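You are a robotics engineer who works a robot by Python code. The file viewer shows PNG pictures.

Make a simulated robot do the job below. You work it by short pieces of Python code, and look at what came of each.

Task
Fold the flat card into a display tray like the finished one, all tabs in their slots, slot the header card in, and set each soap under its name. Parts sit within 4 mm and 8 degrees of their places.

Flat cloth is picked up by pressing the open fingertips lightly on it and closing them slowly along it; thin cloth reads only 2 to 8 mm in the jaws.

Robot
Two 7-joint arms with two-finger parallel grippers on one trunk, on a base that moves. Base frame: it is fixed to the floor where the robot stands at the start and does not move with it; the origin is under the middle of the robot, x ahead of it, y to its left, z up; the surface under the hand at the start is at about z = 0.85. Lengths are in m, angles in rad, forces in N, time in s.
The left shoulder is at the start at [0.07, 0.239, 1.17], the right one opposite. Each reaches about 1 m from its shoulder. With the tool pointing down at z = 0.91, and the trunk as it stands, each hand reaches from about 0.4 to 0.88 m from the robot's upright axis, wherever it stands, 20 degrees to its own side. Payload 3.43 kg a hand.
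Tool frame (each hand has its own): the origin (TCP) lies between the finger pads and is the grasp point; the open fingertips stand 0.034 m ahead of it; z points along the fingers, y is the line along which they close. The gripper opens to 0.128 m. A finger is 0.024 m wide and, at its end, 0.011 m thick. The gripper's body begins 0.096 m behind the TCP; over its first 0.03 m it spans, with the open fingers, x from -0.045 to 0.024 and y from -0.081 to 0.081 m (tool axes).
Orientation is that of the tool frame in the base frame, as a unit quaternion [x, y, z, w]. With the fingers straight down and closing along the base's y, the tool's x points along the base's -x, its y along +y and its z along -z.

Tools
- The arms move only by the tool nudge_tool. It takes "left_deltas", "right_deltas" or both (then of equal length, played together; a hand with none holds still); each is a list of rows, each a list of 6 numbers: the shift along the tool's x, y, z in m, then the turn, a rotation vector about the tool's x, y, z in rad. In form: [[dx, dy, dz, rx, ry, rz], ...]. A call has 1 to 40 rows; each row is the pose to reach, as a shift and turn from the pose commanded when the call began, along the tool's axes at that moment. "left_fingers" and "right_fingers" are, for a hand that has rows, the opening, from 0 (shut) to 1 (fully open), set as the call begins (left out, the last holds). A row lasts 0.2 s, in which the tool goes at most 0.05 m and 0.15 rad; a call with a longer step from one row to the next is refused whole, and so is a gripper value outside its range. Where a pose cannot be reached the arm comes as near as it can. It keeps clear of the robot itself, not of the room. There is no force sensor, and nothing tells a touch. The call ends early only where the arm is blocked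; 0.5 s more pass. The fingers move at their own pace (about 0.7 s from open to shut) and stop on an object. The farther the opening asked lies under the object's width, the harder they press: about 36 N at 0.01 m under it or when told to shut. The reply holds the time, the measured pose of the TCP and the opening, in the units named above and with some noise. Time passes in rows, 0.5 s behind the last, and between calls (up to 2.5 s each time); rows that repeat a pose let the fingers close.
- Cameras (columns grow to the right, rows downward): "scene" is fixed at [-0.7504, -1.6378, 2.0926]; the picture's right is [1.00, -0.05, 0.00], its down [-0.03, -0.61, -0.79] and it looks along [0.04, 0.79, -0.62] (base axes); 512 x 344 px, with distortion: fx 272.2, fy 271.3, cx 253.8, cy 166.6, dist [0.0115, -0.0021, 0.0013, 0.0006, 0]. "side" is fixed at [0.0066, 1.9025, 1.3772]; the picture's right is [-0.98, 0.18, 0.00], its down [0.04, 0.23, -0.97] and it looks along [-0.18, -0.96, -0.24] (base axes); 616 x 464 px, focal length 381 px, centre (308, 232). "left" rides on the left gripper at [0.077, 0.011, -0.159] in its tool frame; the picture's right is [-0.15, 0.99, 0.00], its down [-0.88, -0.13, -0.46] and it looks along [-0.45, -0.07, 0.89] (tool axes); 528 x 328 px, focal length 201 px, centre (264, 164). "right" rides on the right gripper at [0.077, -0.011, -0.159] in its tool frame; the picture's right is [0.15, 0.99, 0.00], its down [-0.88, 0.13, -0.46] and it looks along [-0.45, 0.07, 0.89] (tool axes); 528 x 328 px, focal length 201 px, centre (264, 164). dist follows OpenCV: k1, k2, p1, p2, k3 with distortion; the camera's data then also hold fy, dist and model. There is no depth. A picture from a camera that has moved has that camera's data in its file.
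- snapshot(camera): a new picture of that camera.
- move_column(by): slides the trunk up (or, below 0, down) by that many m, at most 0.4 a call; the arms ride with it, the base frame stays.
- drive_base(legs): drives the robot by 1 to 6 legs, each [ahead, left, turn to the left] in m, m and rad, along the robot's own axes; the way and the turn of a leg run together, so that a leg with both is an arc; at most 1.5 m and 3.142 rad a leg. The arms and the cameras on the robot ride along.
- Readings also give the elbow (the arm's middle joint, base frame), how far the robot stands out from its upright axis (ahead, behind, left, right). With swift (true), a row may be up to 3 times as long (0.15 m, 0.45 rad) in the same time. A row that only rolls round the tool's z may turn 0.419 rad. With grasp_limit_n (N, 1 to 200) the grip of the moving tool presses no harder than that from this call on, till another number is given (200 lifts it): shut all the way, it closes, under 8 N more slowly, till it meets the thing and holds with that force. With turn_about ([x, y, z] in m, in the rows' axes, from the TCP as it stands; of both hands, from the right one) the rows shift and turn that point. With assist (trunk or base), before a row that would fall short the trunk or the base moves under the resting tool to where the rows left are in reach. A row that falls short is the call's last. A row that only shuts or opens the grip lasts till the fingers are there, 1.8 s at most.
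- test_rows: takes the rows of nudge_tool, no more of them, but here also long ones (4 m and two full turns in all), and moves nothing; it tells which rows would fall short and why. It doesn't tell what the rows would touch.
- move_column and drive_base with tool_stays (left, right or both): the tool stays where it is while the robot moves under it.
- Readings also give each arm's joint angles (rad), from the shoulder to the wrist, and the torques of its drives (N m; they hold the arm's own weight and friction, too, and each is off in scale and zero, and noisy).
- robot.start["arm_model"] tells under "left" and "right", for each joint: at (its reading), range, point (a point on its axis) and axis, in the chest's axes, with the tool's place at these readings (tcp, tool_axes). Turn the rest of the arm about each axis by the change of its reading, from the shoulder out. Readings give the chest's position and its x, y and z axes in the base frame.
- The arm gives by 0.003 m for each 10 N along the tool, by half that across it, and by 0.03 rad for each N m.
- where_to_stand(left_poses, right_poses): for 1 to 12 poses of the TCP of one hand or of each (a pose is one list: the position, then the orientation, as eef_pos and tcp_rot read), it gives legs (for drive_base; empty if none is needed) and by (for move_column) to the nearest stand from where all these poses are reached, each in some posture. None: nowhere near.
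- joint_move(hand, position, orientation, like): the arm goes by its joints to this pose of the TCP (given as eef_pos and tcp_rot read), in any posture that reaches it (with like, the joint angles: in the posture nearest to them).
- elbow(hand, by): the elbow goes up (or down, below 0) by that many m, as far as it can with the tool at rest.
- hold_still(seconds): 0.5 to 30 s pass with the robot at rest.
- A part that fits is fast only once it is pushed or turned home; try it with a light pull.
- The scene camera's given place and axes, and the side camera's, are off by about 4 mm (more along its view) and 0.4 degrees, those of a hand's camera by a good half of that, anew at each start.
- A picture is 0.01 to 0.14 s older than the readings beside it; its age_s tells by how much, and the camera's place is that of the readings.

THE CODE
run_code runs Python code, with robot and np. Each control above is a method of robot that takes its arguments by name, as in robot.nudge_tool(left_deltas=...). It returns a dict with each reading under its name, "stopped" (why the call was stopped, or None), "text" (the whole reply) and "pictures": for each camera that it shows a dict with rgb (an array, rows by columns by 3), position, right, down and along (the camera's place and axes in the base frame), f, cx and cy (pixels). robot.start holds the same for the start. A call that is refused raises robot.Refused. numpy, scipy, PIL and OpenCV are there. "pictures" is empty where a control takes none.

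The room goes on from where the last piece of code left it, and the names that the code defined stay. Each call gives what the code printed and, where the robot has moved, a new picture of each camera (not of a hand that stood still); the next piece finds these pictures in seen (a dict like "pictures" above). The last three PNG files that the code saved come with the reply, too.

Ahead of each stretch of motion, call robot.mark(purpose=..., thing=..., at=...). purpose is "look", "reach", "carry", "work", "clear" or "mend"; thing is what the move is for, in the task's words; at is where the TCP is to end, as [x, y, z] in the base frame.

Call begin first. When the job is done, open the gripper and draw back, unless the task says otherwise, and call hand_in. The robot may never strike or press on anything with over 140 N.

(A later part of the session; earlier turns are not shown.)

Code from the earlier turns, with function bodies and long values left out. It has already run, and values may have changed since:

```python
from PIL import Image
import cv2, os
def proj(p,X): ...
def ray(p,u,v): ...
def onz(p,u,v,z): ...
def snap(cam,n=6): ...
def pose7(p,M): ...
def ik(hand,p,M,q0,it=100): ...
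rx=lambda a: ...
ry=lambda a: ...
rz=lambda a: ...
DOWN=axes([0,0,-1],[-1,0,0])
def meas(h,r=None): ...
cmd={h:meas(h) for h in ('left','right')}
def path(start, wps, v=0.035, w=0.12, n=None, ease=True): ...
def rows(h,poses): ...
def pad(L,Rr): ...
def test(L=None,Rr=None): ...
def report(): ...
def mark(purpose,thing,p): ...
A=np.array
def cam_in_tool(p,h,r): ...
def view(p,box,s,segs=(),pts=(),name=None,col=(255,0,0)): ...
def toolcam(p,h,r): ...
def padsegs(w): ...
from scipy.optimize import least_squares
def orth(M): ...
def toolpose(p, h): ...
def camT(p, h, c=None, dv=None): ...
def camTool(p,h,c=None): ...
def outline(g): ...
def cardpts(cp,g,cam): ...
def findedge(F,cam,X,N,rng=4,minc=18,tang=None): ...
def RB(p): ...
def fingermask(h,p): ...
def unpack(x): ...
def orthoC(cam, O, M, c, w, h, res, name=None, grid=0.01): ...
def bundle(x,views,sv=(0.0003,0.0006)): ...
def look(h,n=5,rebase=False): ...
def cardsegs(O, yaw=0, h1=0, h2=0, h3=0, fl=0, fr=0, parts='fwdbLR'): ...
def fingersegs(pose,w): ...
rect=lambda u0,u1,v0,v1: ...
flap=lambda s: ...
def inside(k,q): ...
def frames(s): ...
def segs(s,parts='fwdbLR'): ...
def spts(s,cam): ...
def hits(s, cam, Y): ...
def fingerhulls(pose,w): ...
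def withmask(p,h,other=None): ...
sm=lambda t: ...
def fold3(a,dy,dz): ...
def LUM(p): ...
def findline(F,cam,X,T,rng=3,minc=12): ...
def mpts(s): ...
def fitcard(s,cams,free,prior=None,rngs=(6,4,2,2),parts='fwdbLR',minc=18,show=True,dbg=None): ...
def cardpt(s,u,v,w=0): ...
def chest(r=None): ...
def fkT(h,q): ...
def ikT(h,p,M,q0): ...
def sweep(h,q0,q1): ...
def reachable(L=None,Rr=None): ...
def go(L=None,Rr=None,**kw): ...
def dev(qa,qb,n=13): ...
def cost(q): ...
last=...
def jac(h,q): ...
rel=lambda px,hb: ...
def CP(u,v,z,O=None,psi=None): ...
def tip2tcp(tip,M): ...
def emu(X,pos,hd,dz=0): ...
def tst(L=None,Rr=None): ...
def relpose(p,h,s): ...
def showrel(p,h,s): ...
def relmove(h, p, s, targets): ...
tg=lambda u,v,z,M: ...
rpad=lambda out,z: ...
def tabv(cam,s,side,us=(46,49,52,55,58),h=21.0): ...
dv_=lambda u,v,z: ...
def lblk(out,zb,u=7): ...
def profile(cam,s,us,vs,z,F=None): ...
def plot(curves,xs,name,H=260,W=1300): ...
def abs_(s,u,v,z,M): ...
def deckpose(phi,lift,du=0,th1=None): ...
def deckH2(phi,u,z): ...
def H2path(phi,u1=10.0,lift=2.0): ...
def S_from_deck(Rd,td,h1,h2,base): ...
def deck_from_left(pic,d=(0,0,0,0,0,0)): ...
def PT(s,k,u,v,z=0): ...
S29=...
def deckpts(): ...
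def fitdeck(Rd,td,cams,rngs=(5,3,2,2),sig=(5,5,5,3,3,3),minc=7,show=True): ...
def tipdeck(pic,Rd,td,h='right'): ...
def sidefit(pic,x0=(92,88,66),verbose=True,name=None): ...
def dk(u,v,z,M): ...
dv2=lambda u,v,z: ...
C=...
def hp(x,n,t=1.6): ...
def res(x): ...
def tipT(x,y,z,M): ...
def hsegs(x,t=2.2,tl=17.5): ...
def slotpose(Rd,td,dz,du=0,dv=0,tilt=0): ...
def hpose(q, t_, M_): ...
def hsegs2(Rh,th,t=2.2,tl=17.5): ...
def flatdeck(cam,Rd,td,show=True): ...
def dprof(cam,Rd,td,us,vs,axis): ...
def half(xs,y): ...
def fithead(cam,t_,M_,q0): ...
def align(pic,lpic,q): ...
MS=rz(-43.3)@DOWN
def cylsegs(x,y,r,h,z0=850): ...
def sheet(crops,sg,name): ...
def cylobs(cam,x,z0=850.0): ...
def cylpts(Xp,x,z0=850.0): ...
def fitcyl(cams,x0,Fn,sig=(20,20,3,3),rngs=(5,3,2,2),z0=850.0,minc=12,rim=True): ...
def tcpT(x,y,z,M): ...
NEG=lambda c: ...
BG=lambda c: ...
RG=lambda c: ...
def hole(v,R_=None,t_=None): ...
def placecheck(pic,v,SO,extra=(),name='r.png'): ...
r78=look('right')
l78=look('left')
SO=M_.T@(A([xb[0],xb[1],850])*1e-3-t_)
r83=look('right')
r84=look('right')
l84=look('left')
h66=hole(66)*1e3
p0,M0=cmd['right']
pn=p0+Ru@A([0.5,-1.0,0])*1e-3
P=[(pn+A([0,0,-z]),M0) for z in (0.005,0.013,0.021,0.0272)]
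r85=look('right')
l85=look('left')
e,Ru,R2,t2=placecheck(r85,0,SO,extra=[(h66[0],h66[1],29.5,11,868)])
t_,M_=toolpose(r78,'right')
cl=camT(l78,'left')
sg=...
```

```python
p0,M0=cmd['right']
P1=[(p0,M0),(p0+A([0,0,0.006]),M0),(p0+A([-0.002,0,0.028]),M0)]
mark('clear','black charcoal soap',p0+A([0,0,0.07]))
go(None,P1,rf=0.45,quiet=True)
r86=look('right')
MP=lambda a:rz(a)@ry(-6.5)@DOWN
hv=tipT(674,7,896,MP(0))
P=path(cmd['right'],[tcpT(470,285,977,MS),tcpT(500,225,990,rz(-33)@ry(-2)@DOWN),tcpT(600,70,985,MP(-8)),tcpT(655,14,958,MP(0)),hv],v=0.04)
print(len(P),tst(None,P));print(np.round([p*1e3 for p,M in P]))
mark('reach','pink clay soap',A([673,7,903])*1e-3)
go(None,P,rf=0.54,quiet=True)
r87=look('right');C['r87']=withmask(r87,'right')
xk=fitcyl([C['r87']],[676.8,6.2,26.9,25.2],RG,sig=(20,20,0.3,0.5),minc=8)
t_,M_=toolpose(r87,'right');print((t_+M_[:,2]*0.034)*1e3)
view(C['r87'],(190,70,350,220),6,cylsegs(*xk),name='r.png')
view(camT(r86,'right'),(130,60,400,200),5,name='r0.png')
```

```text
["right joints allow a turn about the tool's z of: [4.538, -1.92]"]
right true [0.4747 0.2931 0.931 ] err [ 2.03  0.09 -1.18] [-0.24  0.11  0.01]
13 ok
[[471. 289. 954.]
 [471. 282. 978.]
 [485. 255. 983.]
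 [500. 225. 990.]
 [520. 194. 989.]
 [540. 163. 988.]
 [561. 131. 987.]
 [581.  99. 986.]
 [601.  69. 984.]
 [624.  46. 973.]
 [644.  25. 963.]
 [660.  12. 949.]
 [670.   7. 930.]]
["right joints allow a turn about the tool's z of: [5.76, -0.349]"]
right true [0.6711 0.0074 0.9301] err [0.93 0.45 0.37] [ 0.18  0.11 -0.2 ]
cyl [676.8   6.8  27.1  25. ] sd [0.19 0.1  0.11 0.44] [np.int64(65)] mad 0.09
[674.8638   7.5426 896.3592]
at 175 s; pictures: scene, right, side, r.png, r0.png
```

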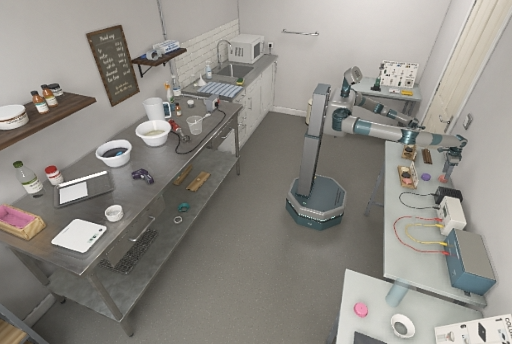

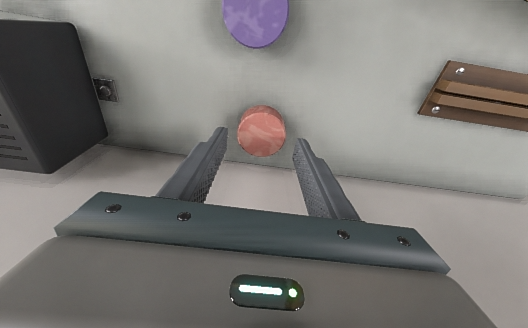

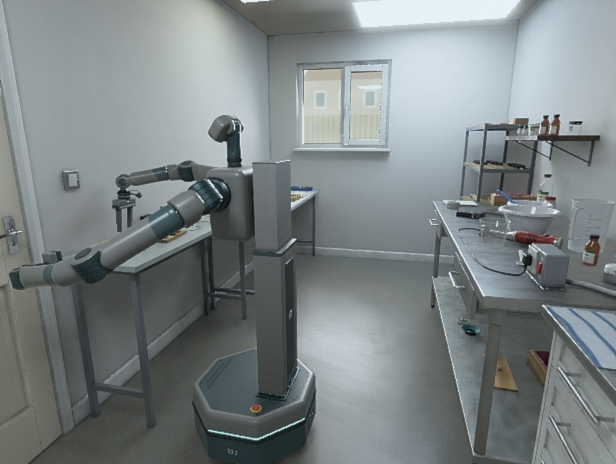

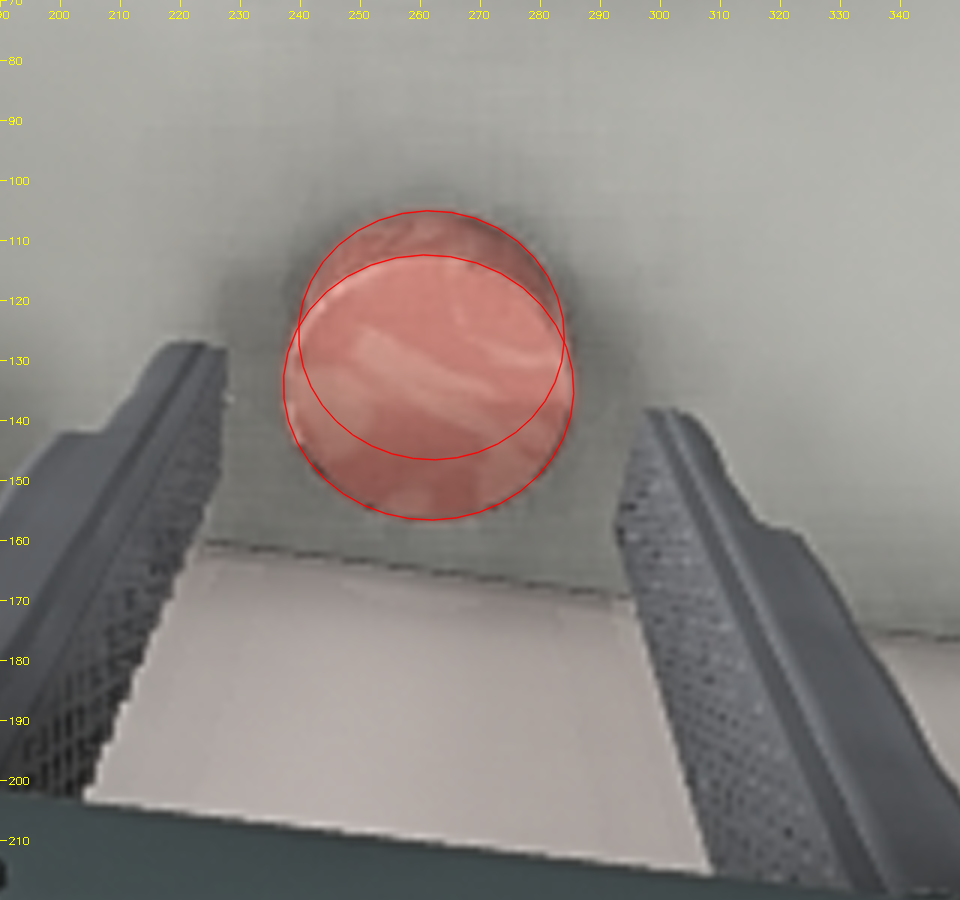

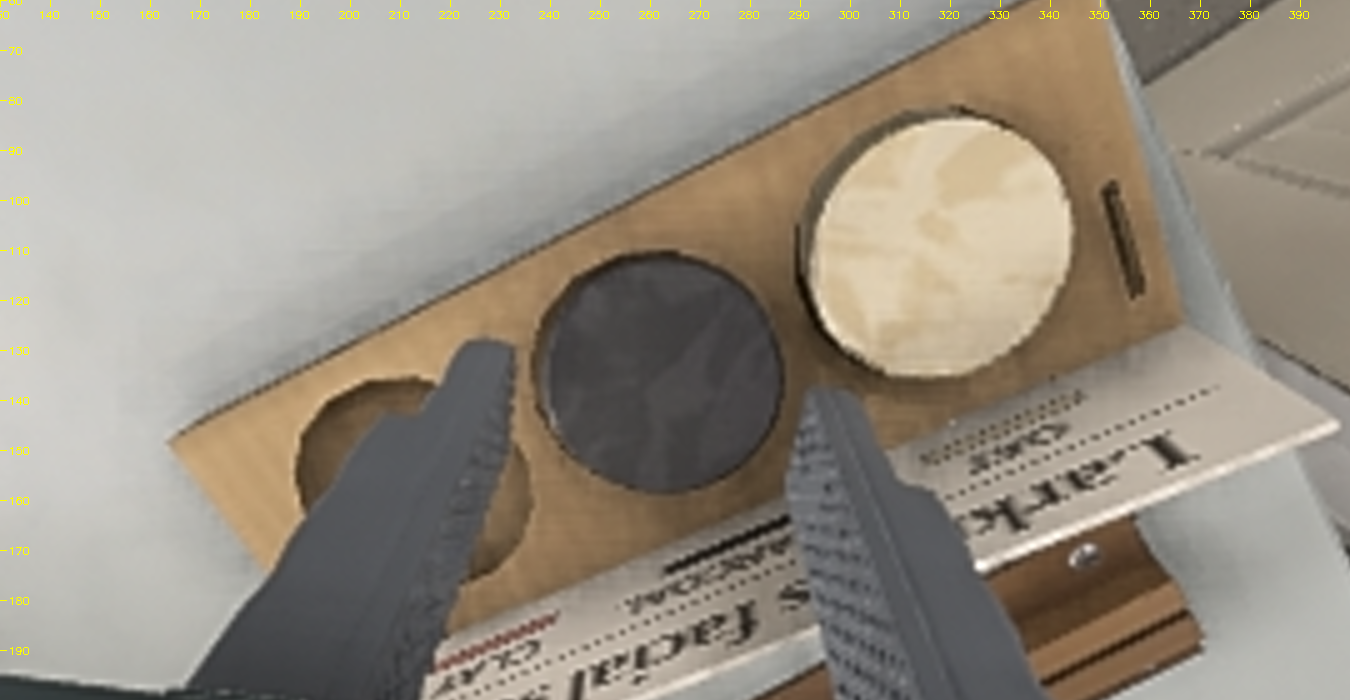

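```python
g=tipT(676.1,7.2,869.0,MP(0))
go(None,path(cmd['right'],[g],n=3))
r88=look('right');C['r88']=withmask(r88,'right')
xk=fitcyl([C['r88']],[676.8,6.8,26.9,25.2],RG,sig=(20,20,0.3,0.5),minc=8)
t_,M_=toolpose(r88,'right');print((t_+M_[:,2]*0.034)*1e3)
```

```text
["right joints allow a turn about the tool's z of: [5.76, -0.349]"]
left p [0.49   0.4975 0.8928] err mm [-0.2  0.   1. ] rot err deg [ 0.42 -0.02  0.34] w 0.0072
    q [0.894, 0.784, -1.007, 1.021, 2.707, -1.562, 3.021] tq [27.12, 8.58, 7.04, 6.38, 0.84, 0.02, -0.61] elbow [0.1921 0.7532 0.9802]
right p [0.6727 0.0089 0.9056] err mm [0.5 1.7 2.8] rot err deg [-0.03  0.05 -0.36] w 0.0686
    q [1.674, 0.335, -1.943, 0.89, -1.335, 1.269, -2.628] tq [33.55, 0.72, 6.69, -2.8, -0.21, -0.54, -0.06] elbow [ 0.3343 -0.1264  1.1994]
right true [0.6721 0.0096 0.9045] err [-0.11  2.36  1.7 ] [ 0.15  0.09 -0.18]
cyl [675.9   6.5  26.9  25.1] sd [0.18 0.11 0.1  0.36] [np.int64(66)] mad 0.11
[675.9373   9.6394 870.6896]
at 176 s; pictures: scene, right, side
```

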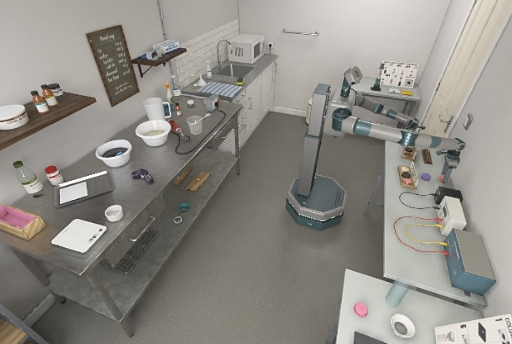

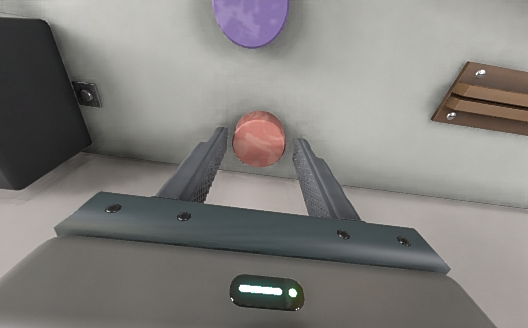

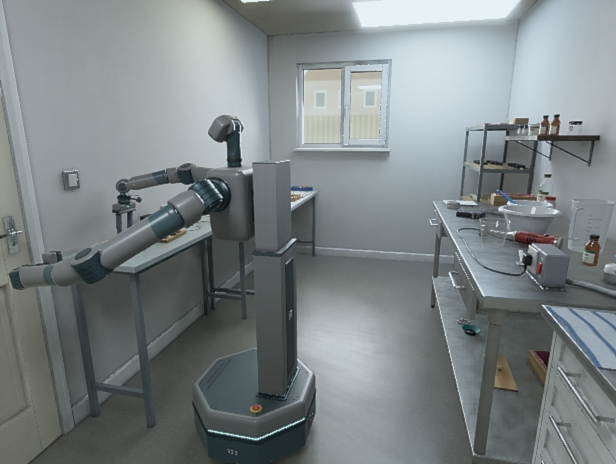

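```python
p0,M0=cmd['right'];g=(p0+A([0,-0.002,-0.0017]),M0)
go(None,[g],quiet=True)
go(None,[g],rf=0.3,grasp_limit_n=16,quiet=True);print(last['right_width'],meas('right')[0]*1e3)
r89=look('right');C['r89']=withmask(r89,'right')
xk=fitcyl([C['r89']],[676,7,26.9,25.2],RG,sig=(20,20,0.3,0.5),minc=8)
t_,M_=toolpose(r89,'right');SO=M_.T@(A([xk[0],xk[1],850])*1e-3-t_);print('soap bottom in tool',SO*1e3)
hc=hole(-66)*1e3;print(hc)
ME=MP(-43.3)
def bot(x,y,z,M): return (A([x,y,z])*1e-3-M@SO,M)
hv=bot(hc[0],hc[1]-0.5,868.7+9,ME)
P=path(cmd['right'],[bot(673,8,872,MP(0)),bot(650,25,915,MP(-3)),bot(590,90,943,MP(-18)),bot(500,175,947,MP(-38)),bot(460,205,943,ME),bot(hc[0]-4,hc[1]-5,912,ME),hv],v=0.034)
print(len(P),tst(None,P));print(np.round([(p+M@SO)*1e3 for p,M in P]))
mark('carry','pink clay soap',bot(hc[0],hc[1],851.5,ME)[0])
go(None,P[:2],quiet=True)
r90=look('right');print(last['right_width'])
Image.fromarray(np.hstack([view(camT(p,'right'),(220,100,305,185),7) for p in (r89,r90)])).save('r.png')
```

```text
["right joints allow a turn about the tool's z of: [5.76, -0.349]"]
["right joints allow a turn about the tool's z of: [5.76, -0.349]"]
0.0511 [673.1642   6.4915 901.9   ]
right true [0.6743 0.0076 0.9027] err [2.1  2.42 1.57] [ 0.08  0.22 -0.15]
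cyl [678.6   6.9  27.   25.1] sd [0.19 0.14 0.12 0.37] [np.int64(48)] mad 0.08
soap bottom in tool [ 1.5157 -0.8081 52.8033]
[464.4996 228.0522 868.    ]
15 ok
[[674.   7. 867.]
 [665.  14. 886.]
 [654.  22. 908.]
 [638.  39. 921.]
 [618.  60. 930.]
 [597.  82. 940.]
 [575. 105. 944.]
 [551. 127. 945.]
 [527. 150. 946.]
 [504. 172. 947.]
 [480. 190. 945.]
 [460. 207. 940.]
 [460. 220. 917.]
 [462. 225. 896.]
 [464. 228. 878.]]
["right joints allow a turn about the tool's z of: [5.76, -0.349]"]
right true [0.6617 0.0153 0.9391] err [0.73 0.82 0.27] [-0.13  0.24  0.21]
0.0511
at 179 s; pictures: scene, right, side, r.png
```

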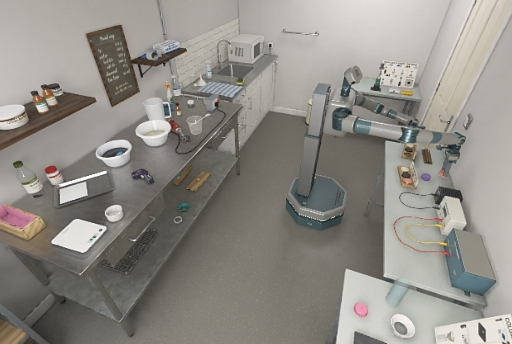

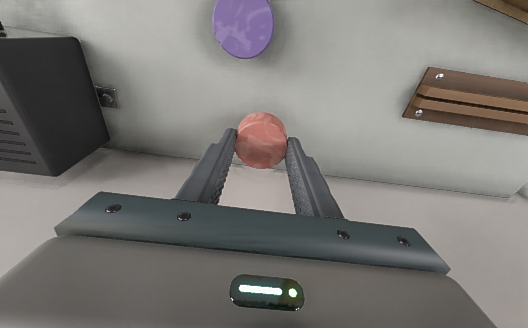

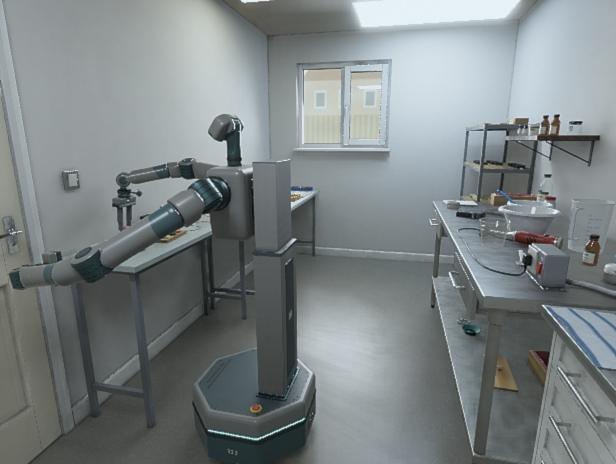

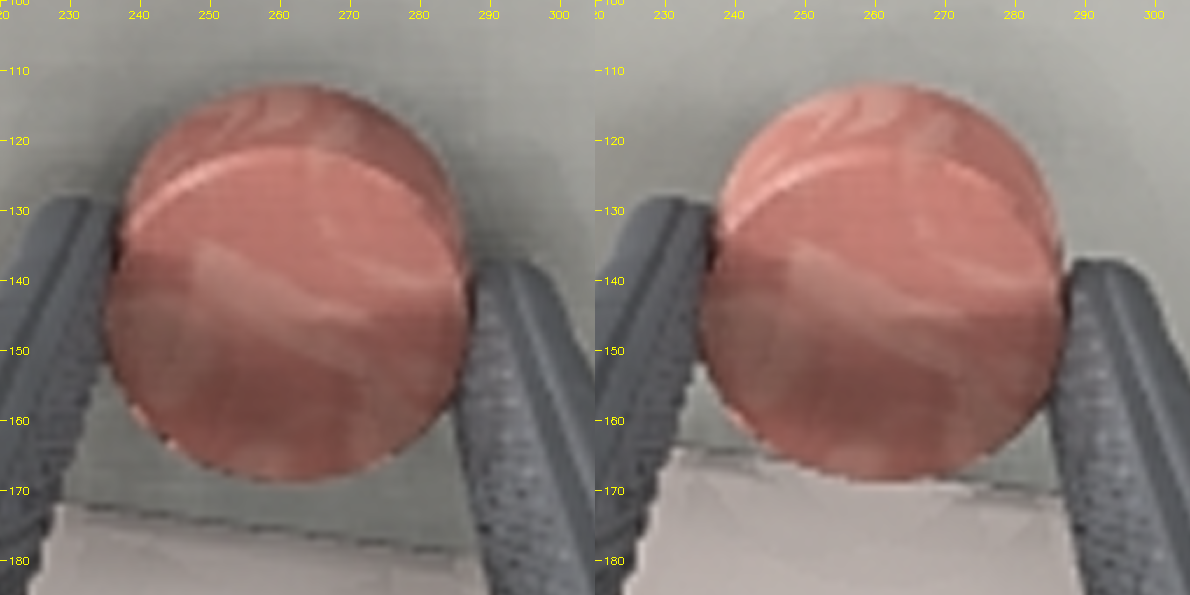

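```python
go(None,P[2:],quiet=True)
r91=look('right');l91=look('left');h0=hole(0)*1e3
# fit the deck on its visible outline too, as two holes are filled
def deckpts2():
    X,N,T=[list(a) for a in deckpts()];X=[x*1e3 for x in X]
    for u in np.arange(4,72,3.):
        for sg in(-1,1): X.append(A([-u,sg*113,-0.75]));N.append(A([0,-sg,0]));T.append(A([1.,0,0]))
    return A(X)*1e-3,A(N),A(T)
e,Ru,R2,t2=placecheck(r91,-66,SO,extra=[(h66[0],h66[1],26.5,9,868),(h0[0],h0[1]+1,26.5,9,868)])
view(camT(l91,'left'),(210,45,320,150),10,name='l.png')
```

```text
["right joints allow a turn about the tool's z of: [4.363, -1.92]"]
right true [0.4623 0.23   0.9313] err [ 0.46 -1.19  0.97] [-0.17  0.04 -0.08]
left true [0.4902 0.4982 0.8941] err [0.11 0.72 2.3 ] [ 0.4  -0.05  0.34]
deck H2 [438.  298.  868.6] centre z 868.4 yaw/pitch/roll [-8.32  0.3  -0.  ] sd [0.15 0.08 0.47 0.05 0.05 0.08] n [np.int64(70)] mad 0.16
soap bottom rel. hole centre [ 1.35 -1.19 10.24]
at 183 s; pictures: scene, right, side, r.png, l.png
```

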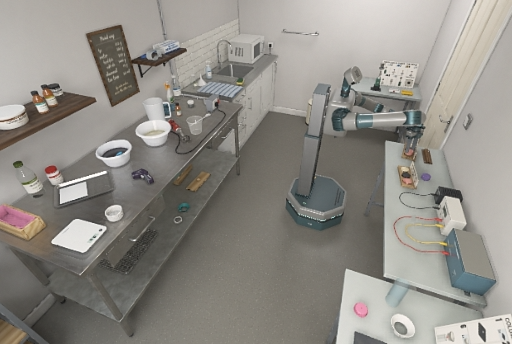

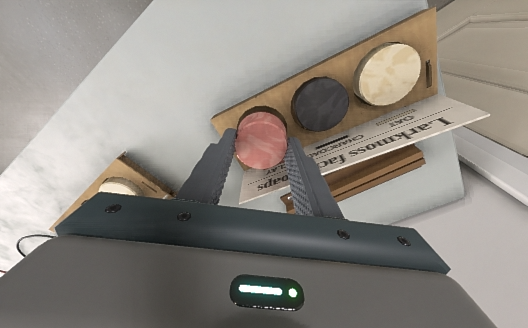

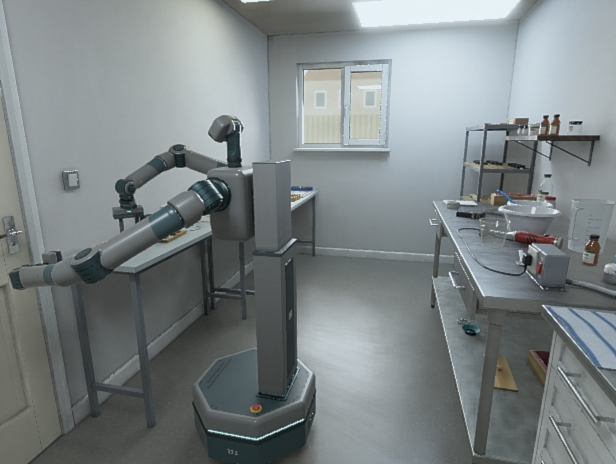

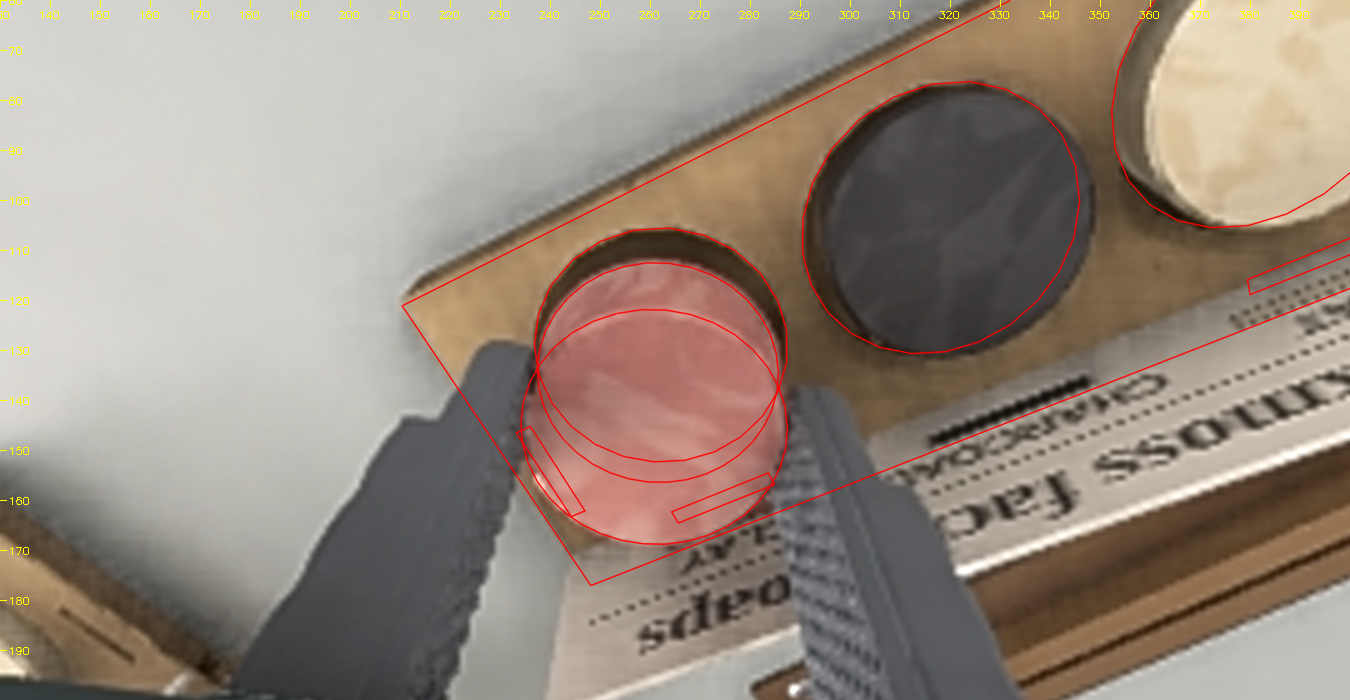

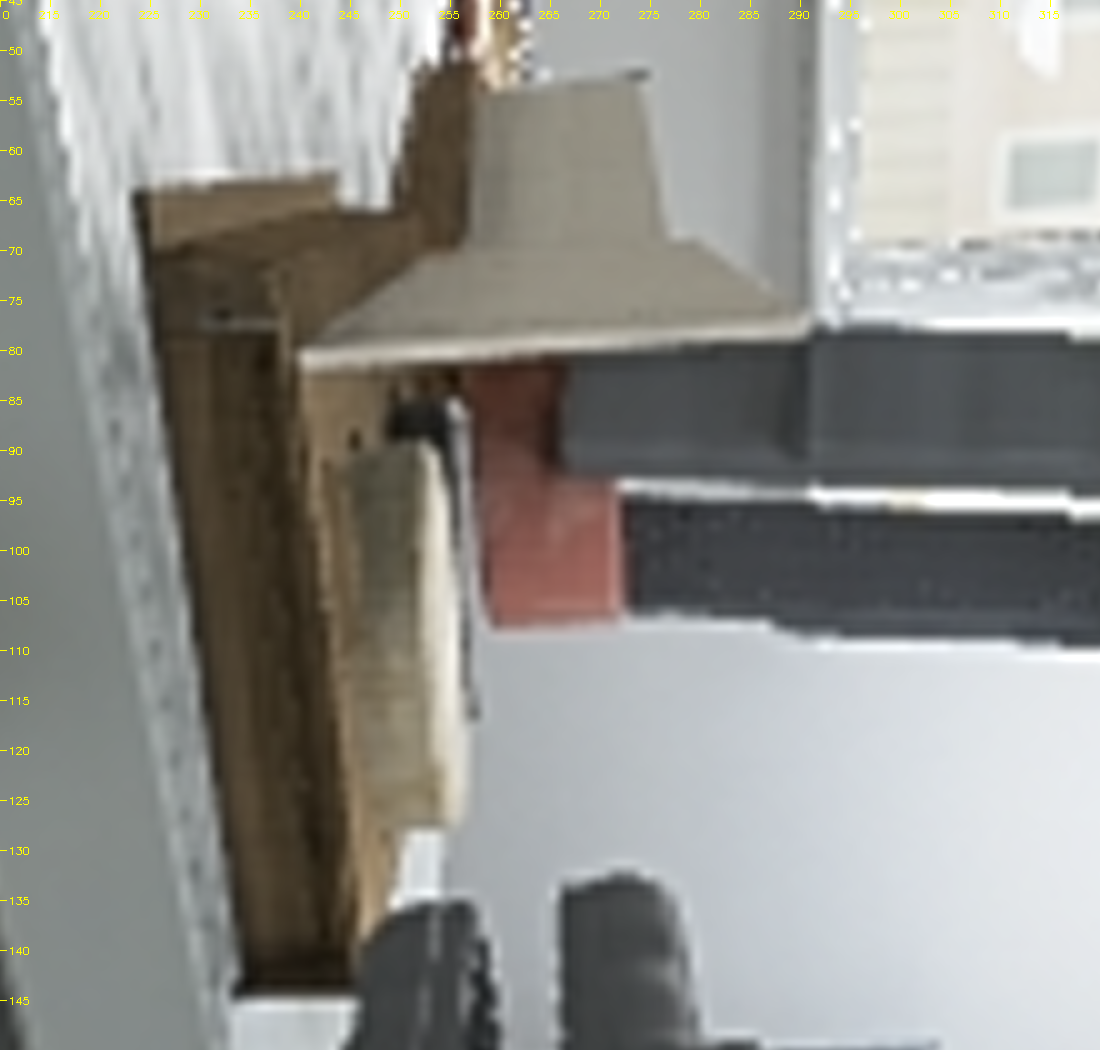

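```python
p0,M0=cmd['right'];pn=p0+Ru@A([-1.5,0.4,0])*1e-3
P=[(pn+A([0,0,-z]),M0) for z in (0.004,0.012,0.020,0.0268)]
go(None,P)
r92=look('right');l92=look('left')
e,Ru,R2,t2=placecheck(r92,-66,SO,extra=[(h66[0],h66[1],26.5,9,868),(h0[0],h0[1]+1,26.5,9,868)])
view(camT(l92,'left'),(210,45,320,150),10,name='l.png')
```

```text
["right joints allow a turn about the tool's z of: [4.189, -1.92]"]
left p [0.4894 0.497  0.8935] err mm [-0.7 -0.5  1.7] rot err deg [ 0.42 -0.1   0.27] w 0.0072
    q [0.894, 0.78, -1.009, 1.019, 2.707, -1.562, 3.021] tq [27.04, 7.49, 6.33, 5.89, 0.75, -0.08, -0.61] elbow [0.1885 0.7511 0.9804]
right p [0.4601 0.2328 0.9036] err mm [-0.2  1.   0.1] rot err deg [-0.19  0.06 -0.06] w 0.0511
    q [1.878, 0.134, -2.084, 1.635, -1.372, 1.162, -1.004] tq [27.79, 3.63, 7.09, -2.83, -0.37, -0.48, -0.09] elbow [ 0.333  -0.0385  1.2835]
right true [0.4603 0.2327 0.9045] err [-0.06  0.87  0.92] [-0.05  0.14 -0.03]
left true [0.4898 0.4965 0.8937] err [-0.34 -1.    1.98] [ 0.44 -0.12  0.33]
deck H2 [438.2 298.7 868.7] centre z 868.5 yaw/pitch/roll [-8.38  0.3  -0.  ] sd [0.19 0.15 0.52 0.05 0.05 0.15] n [np.int64(44)] mad 0.19
soap bottom rel. hole centre [ -0.91   0.68 -16.74]
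at 185 s; pictures: scene, right, side, r.png, l.png
```

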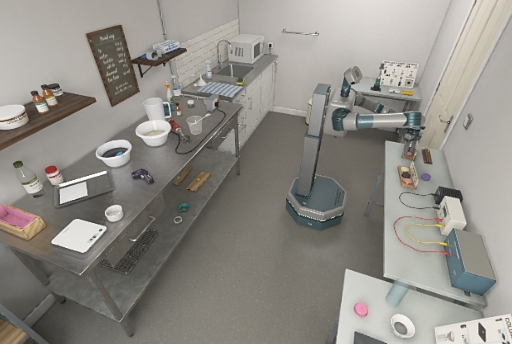

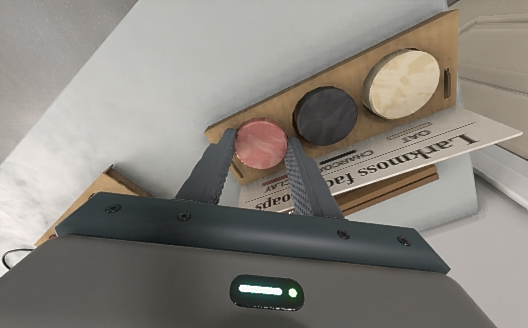

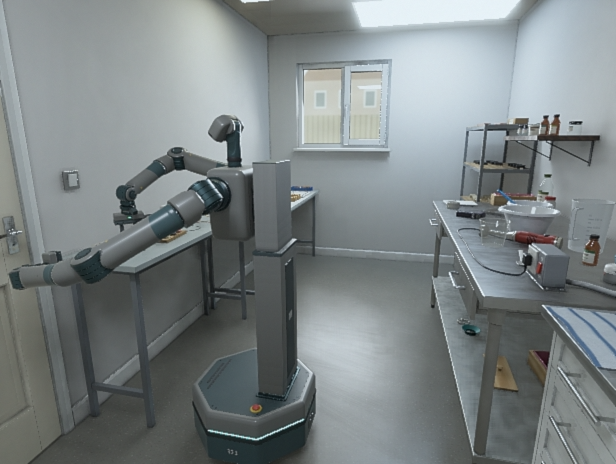

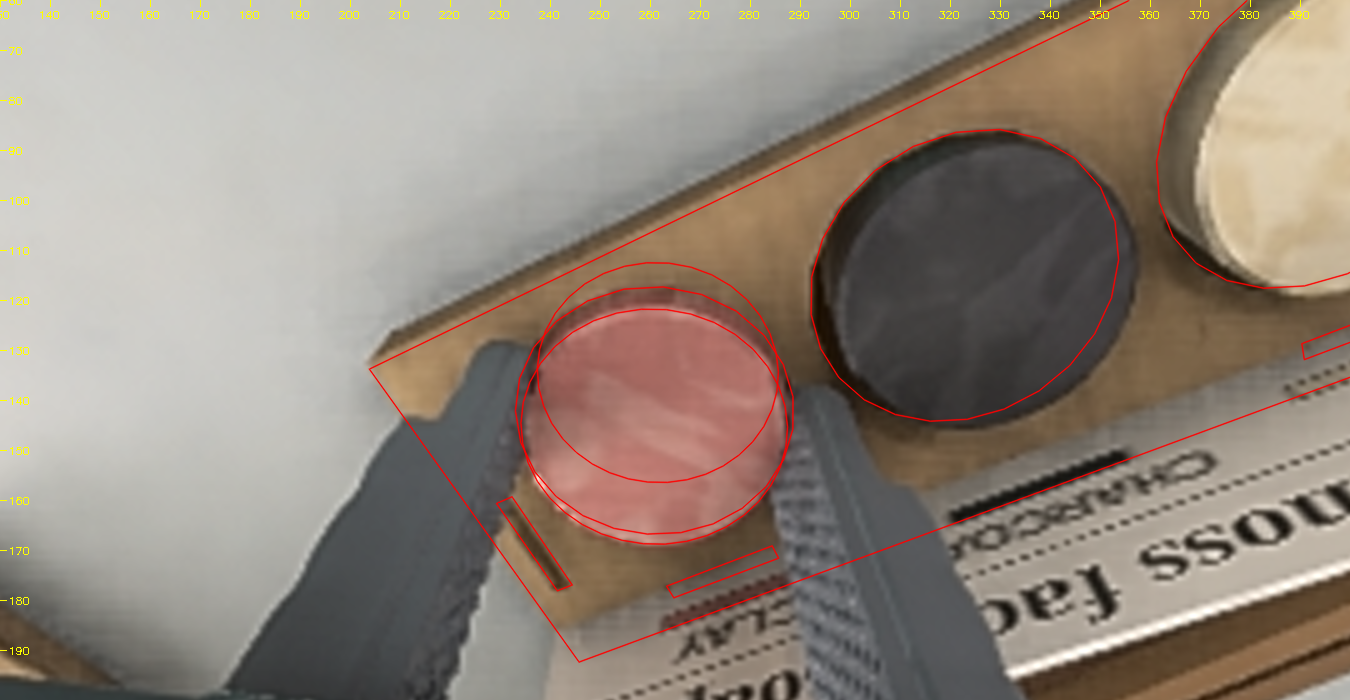

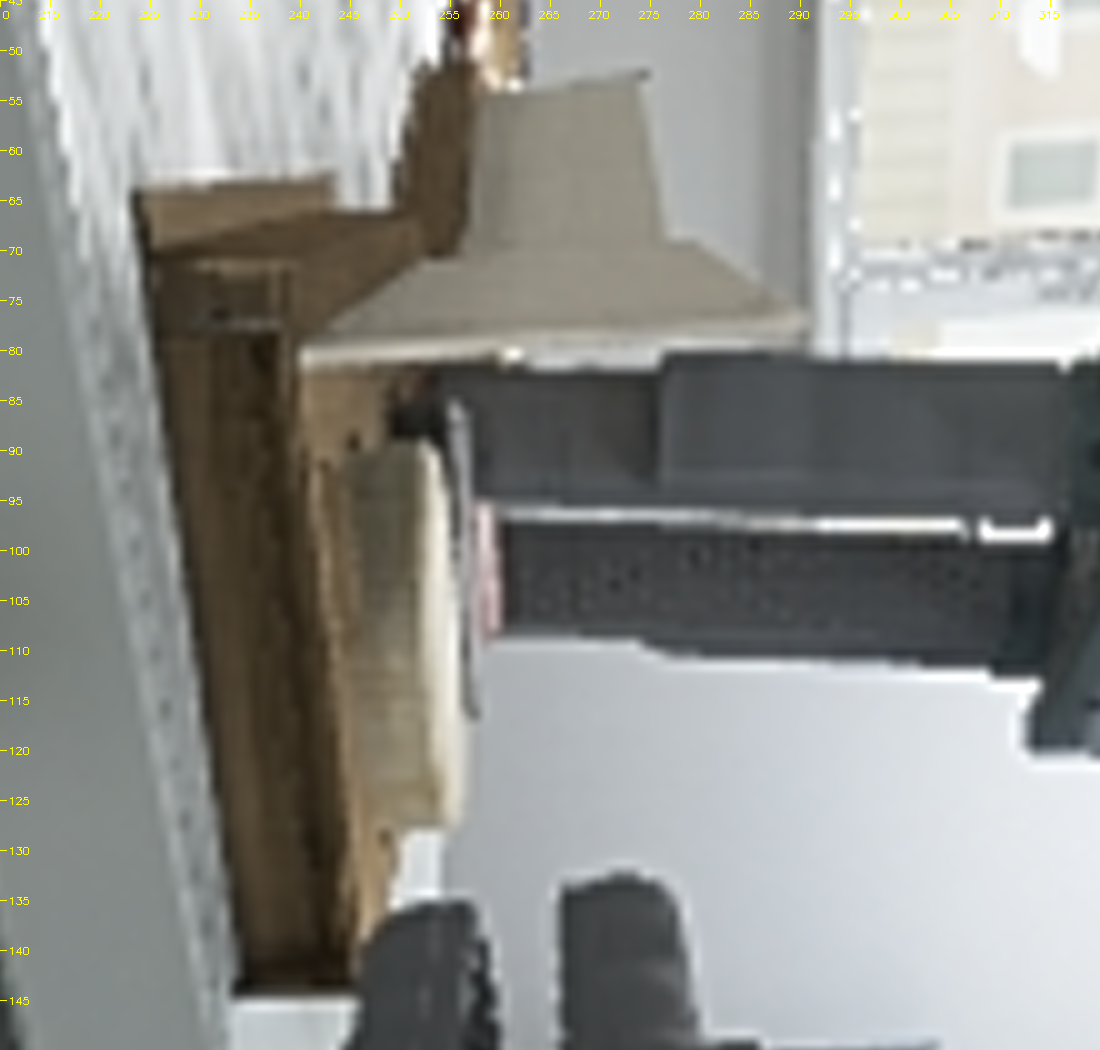

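```python
p0,M0=cmd['right'];pL,ML=cmd['left']
fin=tcpT(415,235,1010,rz(-14)@ry(-8)@DOWN)
P1=[(p0,M0),(p0+A([0,0,0.006]),M0),(p0+A([-0.003,0,0.028]),M0)]
mark('clear','pink clay soap',fin[0])
go(None,P1,rf=0.45,quiet=True)
P=path(cmd['right'],[tcpT(445,232,975,rz(-35)@ry(-7)@DOWN),fin],v=0.03)
Lp=path(cmd['left'],[(pL+A([0.004,0.05,0.03]),ML@rz(-3))],n=len(P))
print(tst(*pad(Lp,P)))
# the right fingers open wide only once they are above the header
go(Lp[:3],P[:3],lf=0.6,quiet=True)
go(Lp[3:],P[3:],rf=1.0)
r93=look('right',8);l93=look('left',8)
view(camT(r93,'right'),(150,60,440,230),5,name='r.png')
view(camT(l93,'left'),(190,50,310,160),10,name='l.png')
```

```text
["right joints allow a turn about the tool's z of: [4.363, -1.92]"]
ok
["left joints allow a turn about the tool's z of: [6.283, 0.0]", "right joints allow a turn about the tool's z of: [4.538, -1.745]"]
["left joints allow a turn about the tool's z of: [6.283, 0.0]", "right joints allow a turn about the tool's z of: [4.887, -1.571]"]
left p [0.4932 0.5482 0.9261] err mm [-1.   0.8  4.3] rot err deg [ 0.28 -0.57  0.05] w 0.0772
    q [1.03, 0.841, -1.206, 0.93, 2.852, -1.653, 3.011] tq [27.13, 7.44, 6.63, 4.49, 0.82, -0.02, -0.55] elbow [0.2028 0.7682 1.0247]
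right p [0.4163 0.2364 1.0098] err mm [ 1.3  1.4 -0.2] rot err deg [-0.06 -0.    0.01] w 0.1279
    q [2.026, 0.213, -1.943, 1.822, -1.332, 1.244, -1.403] tq [26.62, 2.96, 8.51, -3.37, -0.18, -0.31, -0.11] elbow [ 0.3089 -0.0711  1.3502]
right true [0.4154 0.2373 1.01  ] err [0.43 2.3  0.02] [-0.09  0.06 -0.04]
left true [0.4926 0.5465 0.9256] err [-1.56 -0.93  3.8 ] [ 0.31 -0.67  0.14]
at 189 s; pictures: scene, right, left, side, r.png, l.png
```

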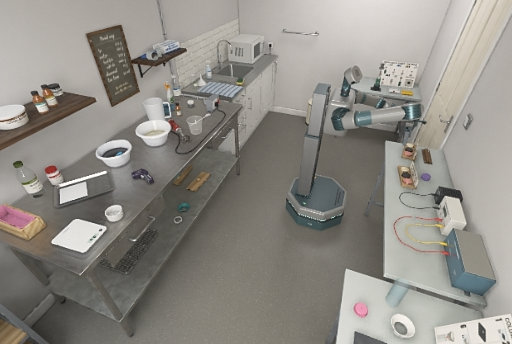

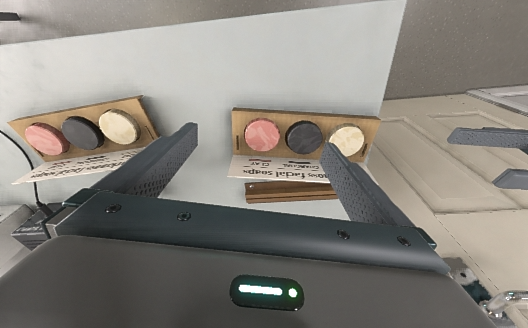

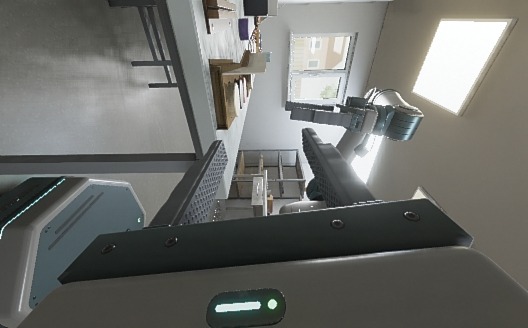

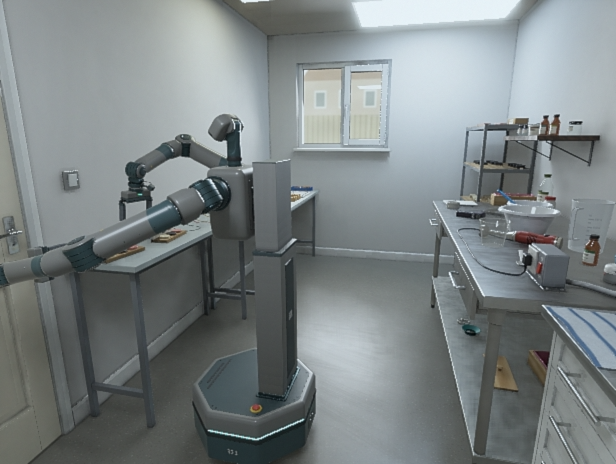

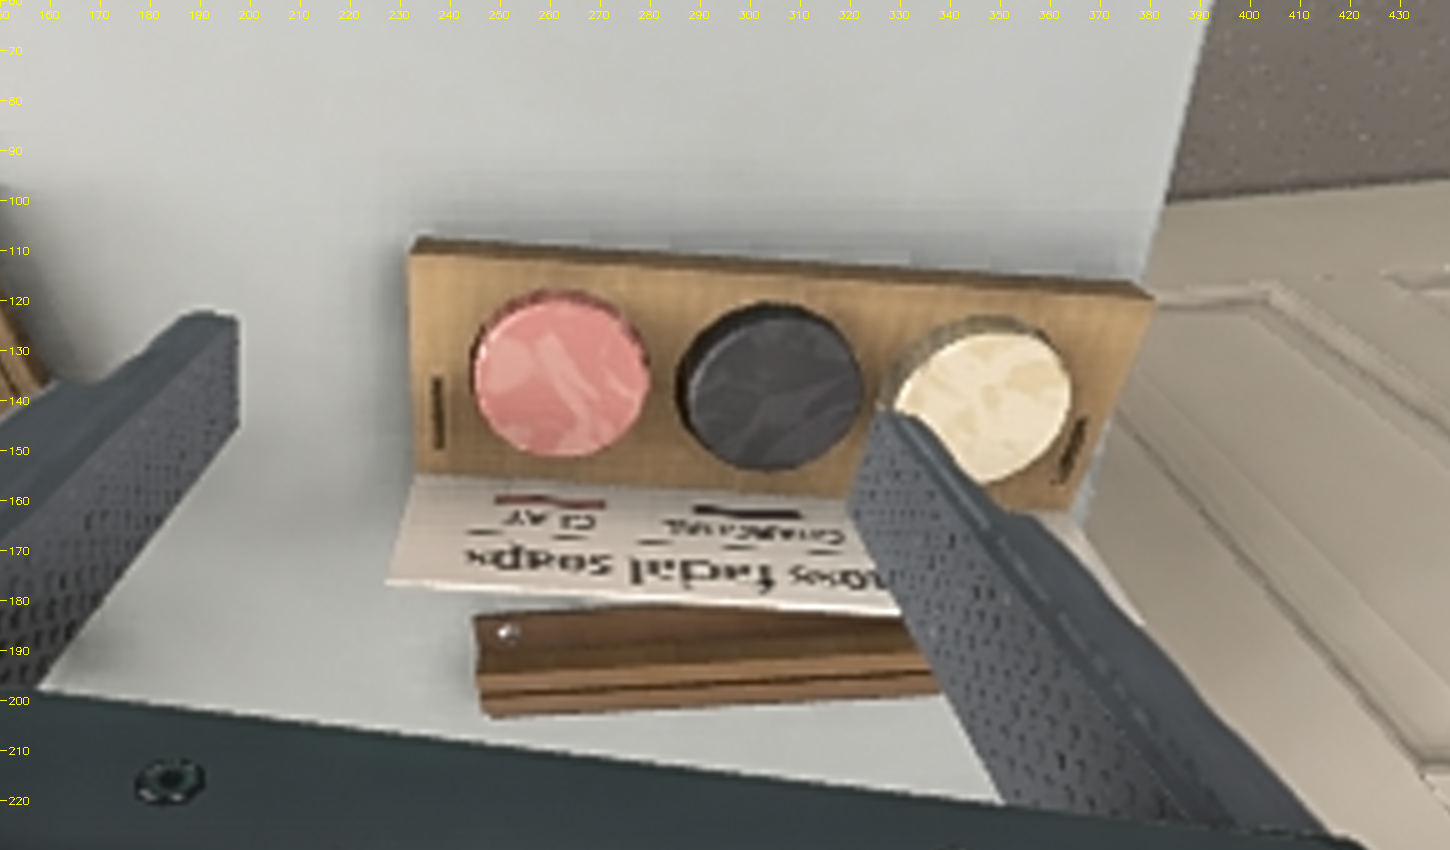

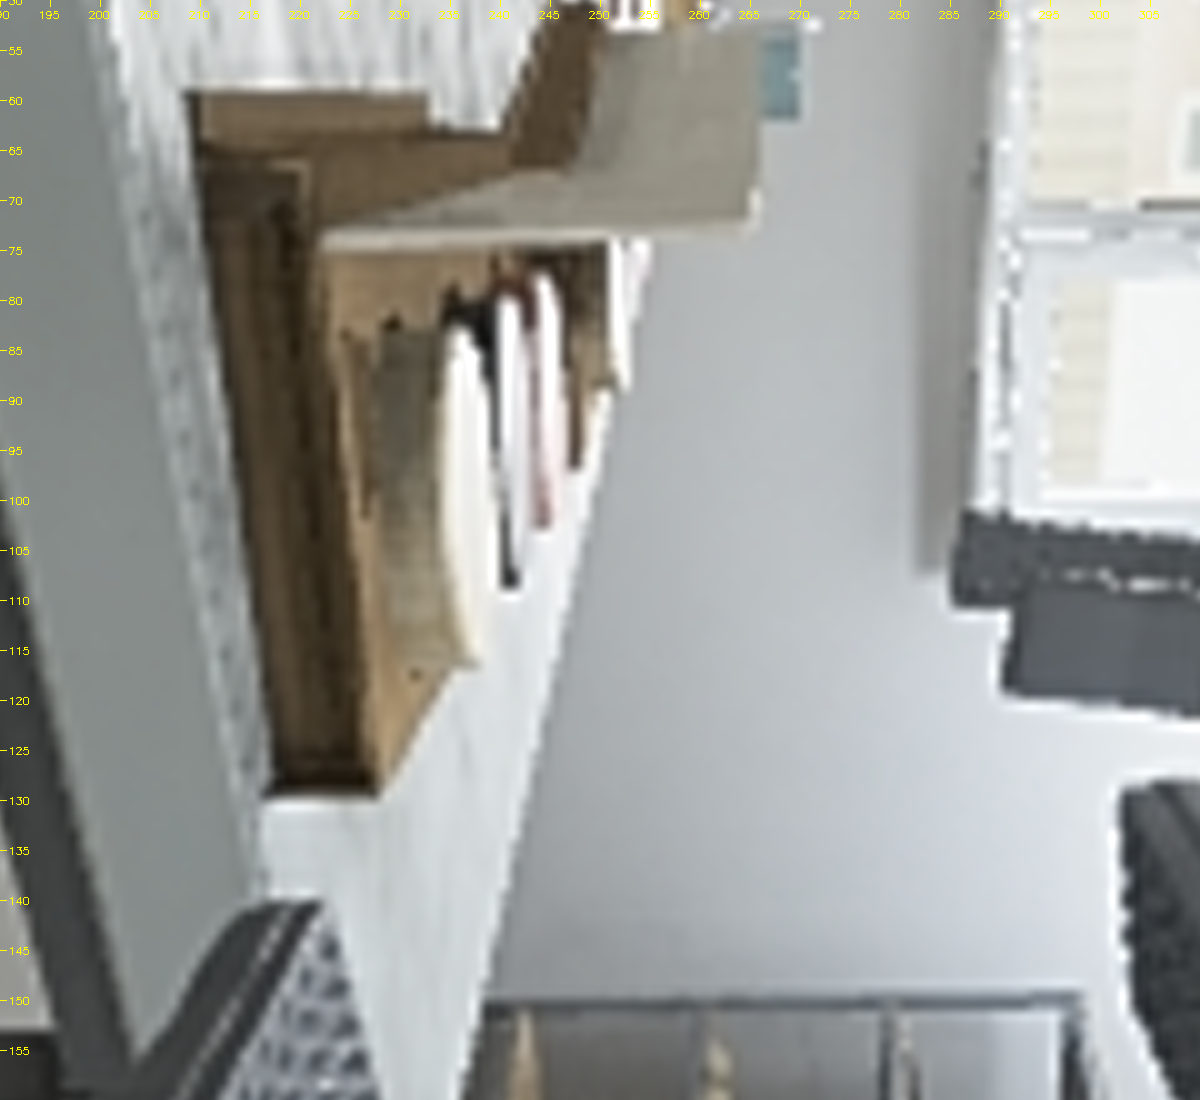

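```python
cr=withmask(r93,'right');cl=camT(l93,'left')
ST=S_from_deck(rz(-8.35)@ry(0.3)@ry(180),A([0.4388,0.2992,0.8680]),88,92.9,dict(S29,h3=85))
Sf=fitcard(ST,[cr],['x','y','yaw','z'],prior=dict(z=1),rngs=(3,2,2),parts='wd')
Rq,tq=frames(Sf)['d'];Ru=Rq@ry(180).T
for v,Fn in ((66,LUM),(0,NEG),(-66,RG)):
    h_=hole(v,Rq,tq)*1e3;a=np.radians(np.arange(0,360,7.5));x=h_[:2].copy()
    for rng in (3,2):
        N=np.c_[np.cos(a),np.sin(a),0*a];T=np.c_[-N[:,1],N[:,0],0*a];f=lambda x:(np.r_[x,877.0]+26.0*N)*1e-3
        F_=LUM(cr) if v else -LUM(cr);F_=RG(cr) if v==-66 else F_
        uv,n,ok=findedge(F_,cr,f(x),N,rng,minc=8,tang=T);ii=np.clip(uv.astype(int),0,[527,327]);ok&=cr['mask'][ii[:,1],ii[:,0]]==0
        if v<=0: ok&=N[:,0]>-0.2
        x=least_squares(lambda x:((proj(cr,f(x))-uv)*n).sum(1)[ok]/0.4,x,loss='cauchy').x
    print('soap at',v,'offset u,v',np.round((Ru.T@np.r_[x-h_[:2],0])[:2],1),ok.sum())
# side view: points on the tray's left end
c2=camT(l92,'left')
def onv(cam,a,b,v):
    d=Ru.T@ray(cam,a,b);o=Ru.T@(cam['position']-tq);return ((o+d*(v*1e-3-o[1])/d[1])*1e3)[[0,2]]
p,qq=onv(c2,240.2,80.7,112.7),onv(c2,290.8,77.0,112.7);print('header lean',np.round(np.degrees(np.arctan2(*(qq-p))),1),np.round(p,1),np.round(qq,1))
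p,qq=onv(cl,209.8,65.7,113),onv(cl,221,66.0,113);print('back wall lean',np.round(np.degrees(np.arctan2(*(qq-p))),1))
p,qq=onv(cl,216.8,129.7,113),onv(cl,227.5,129.7,113);print('front wall lean',np.round(np.degrees(np.arctan2(*(qq-p))),1))
sc=snap('scene');s0=robot.start['pictures']['scene']
Image.fromarray(np.hstack([cv2.resize(q_[120:300,370:505],None,fx=5,fy=5,interpolation=cv2.INTER_CUBIC) for q_ in (s0['rgb'],sc['rgb'])])).save('s.png')
view(cr,(215,95,395,190),8,segs(Sf,'dw'),name='r.png')
view(cl,(203,55,233,135),14,name='l.png')
```

```text
x=440.7(0.1) y=298.3(0.1) yaw=-8.5(0.1) z=849.6(0.3) | n ['w50+0 d30+1'] mad 0.11
soap at 66 offset u,v [-2.2  1.5] 32
soap at 0 offset u,v [-0.2  2.7] 24
soap at -66 offset u,v [-1.1  1. ] 27
header lean -0.0 [77.8  2.6] [77.7 60. ]
back wall lean -2.9
front wall lean -1.3
at 189 s; pictures: s.png, r.png, l.png
```

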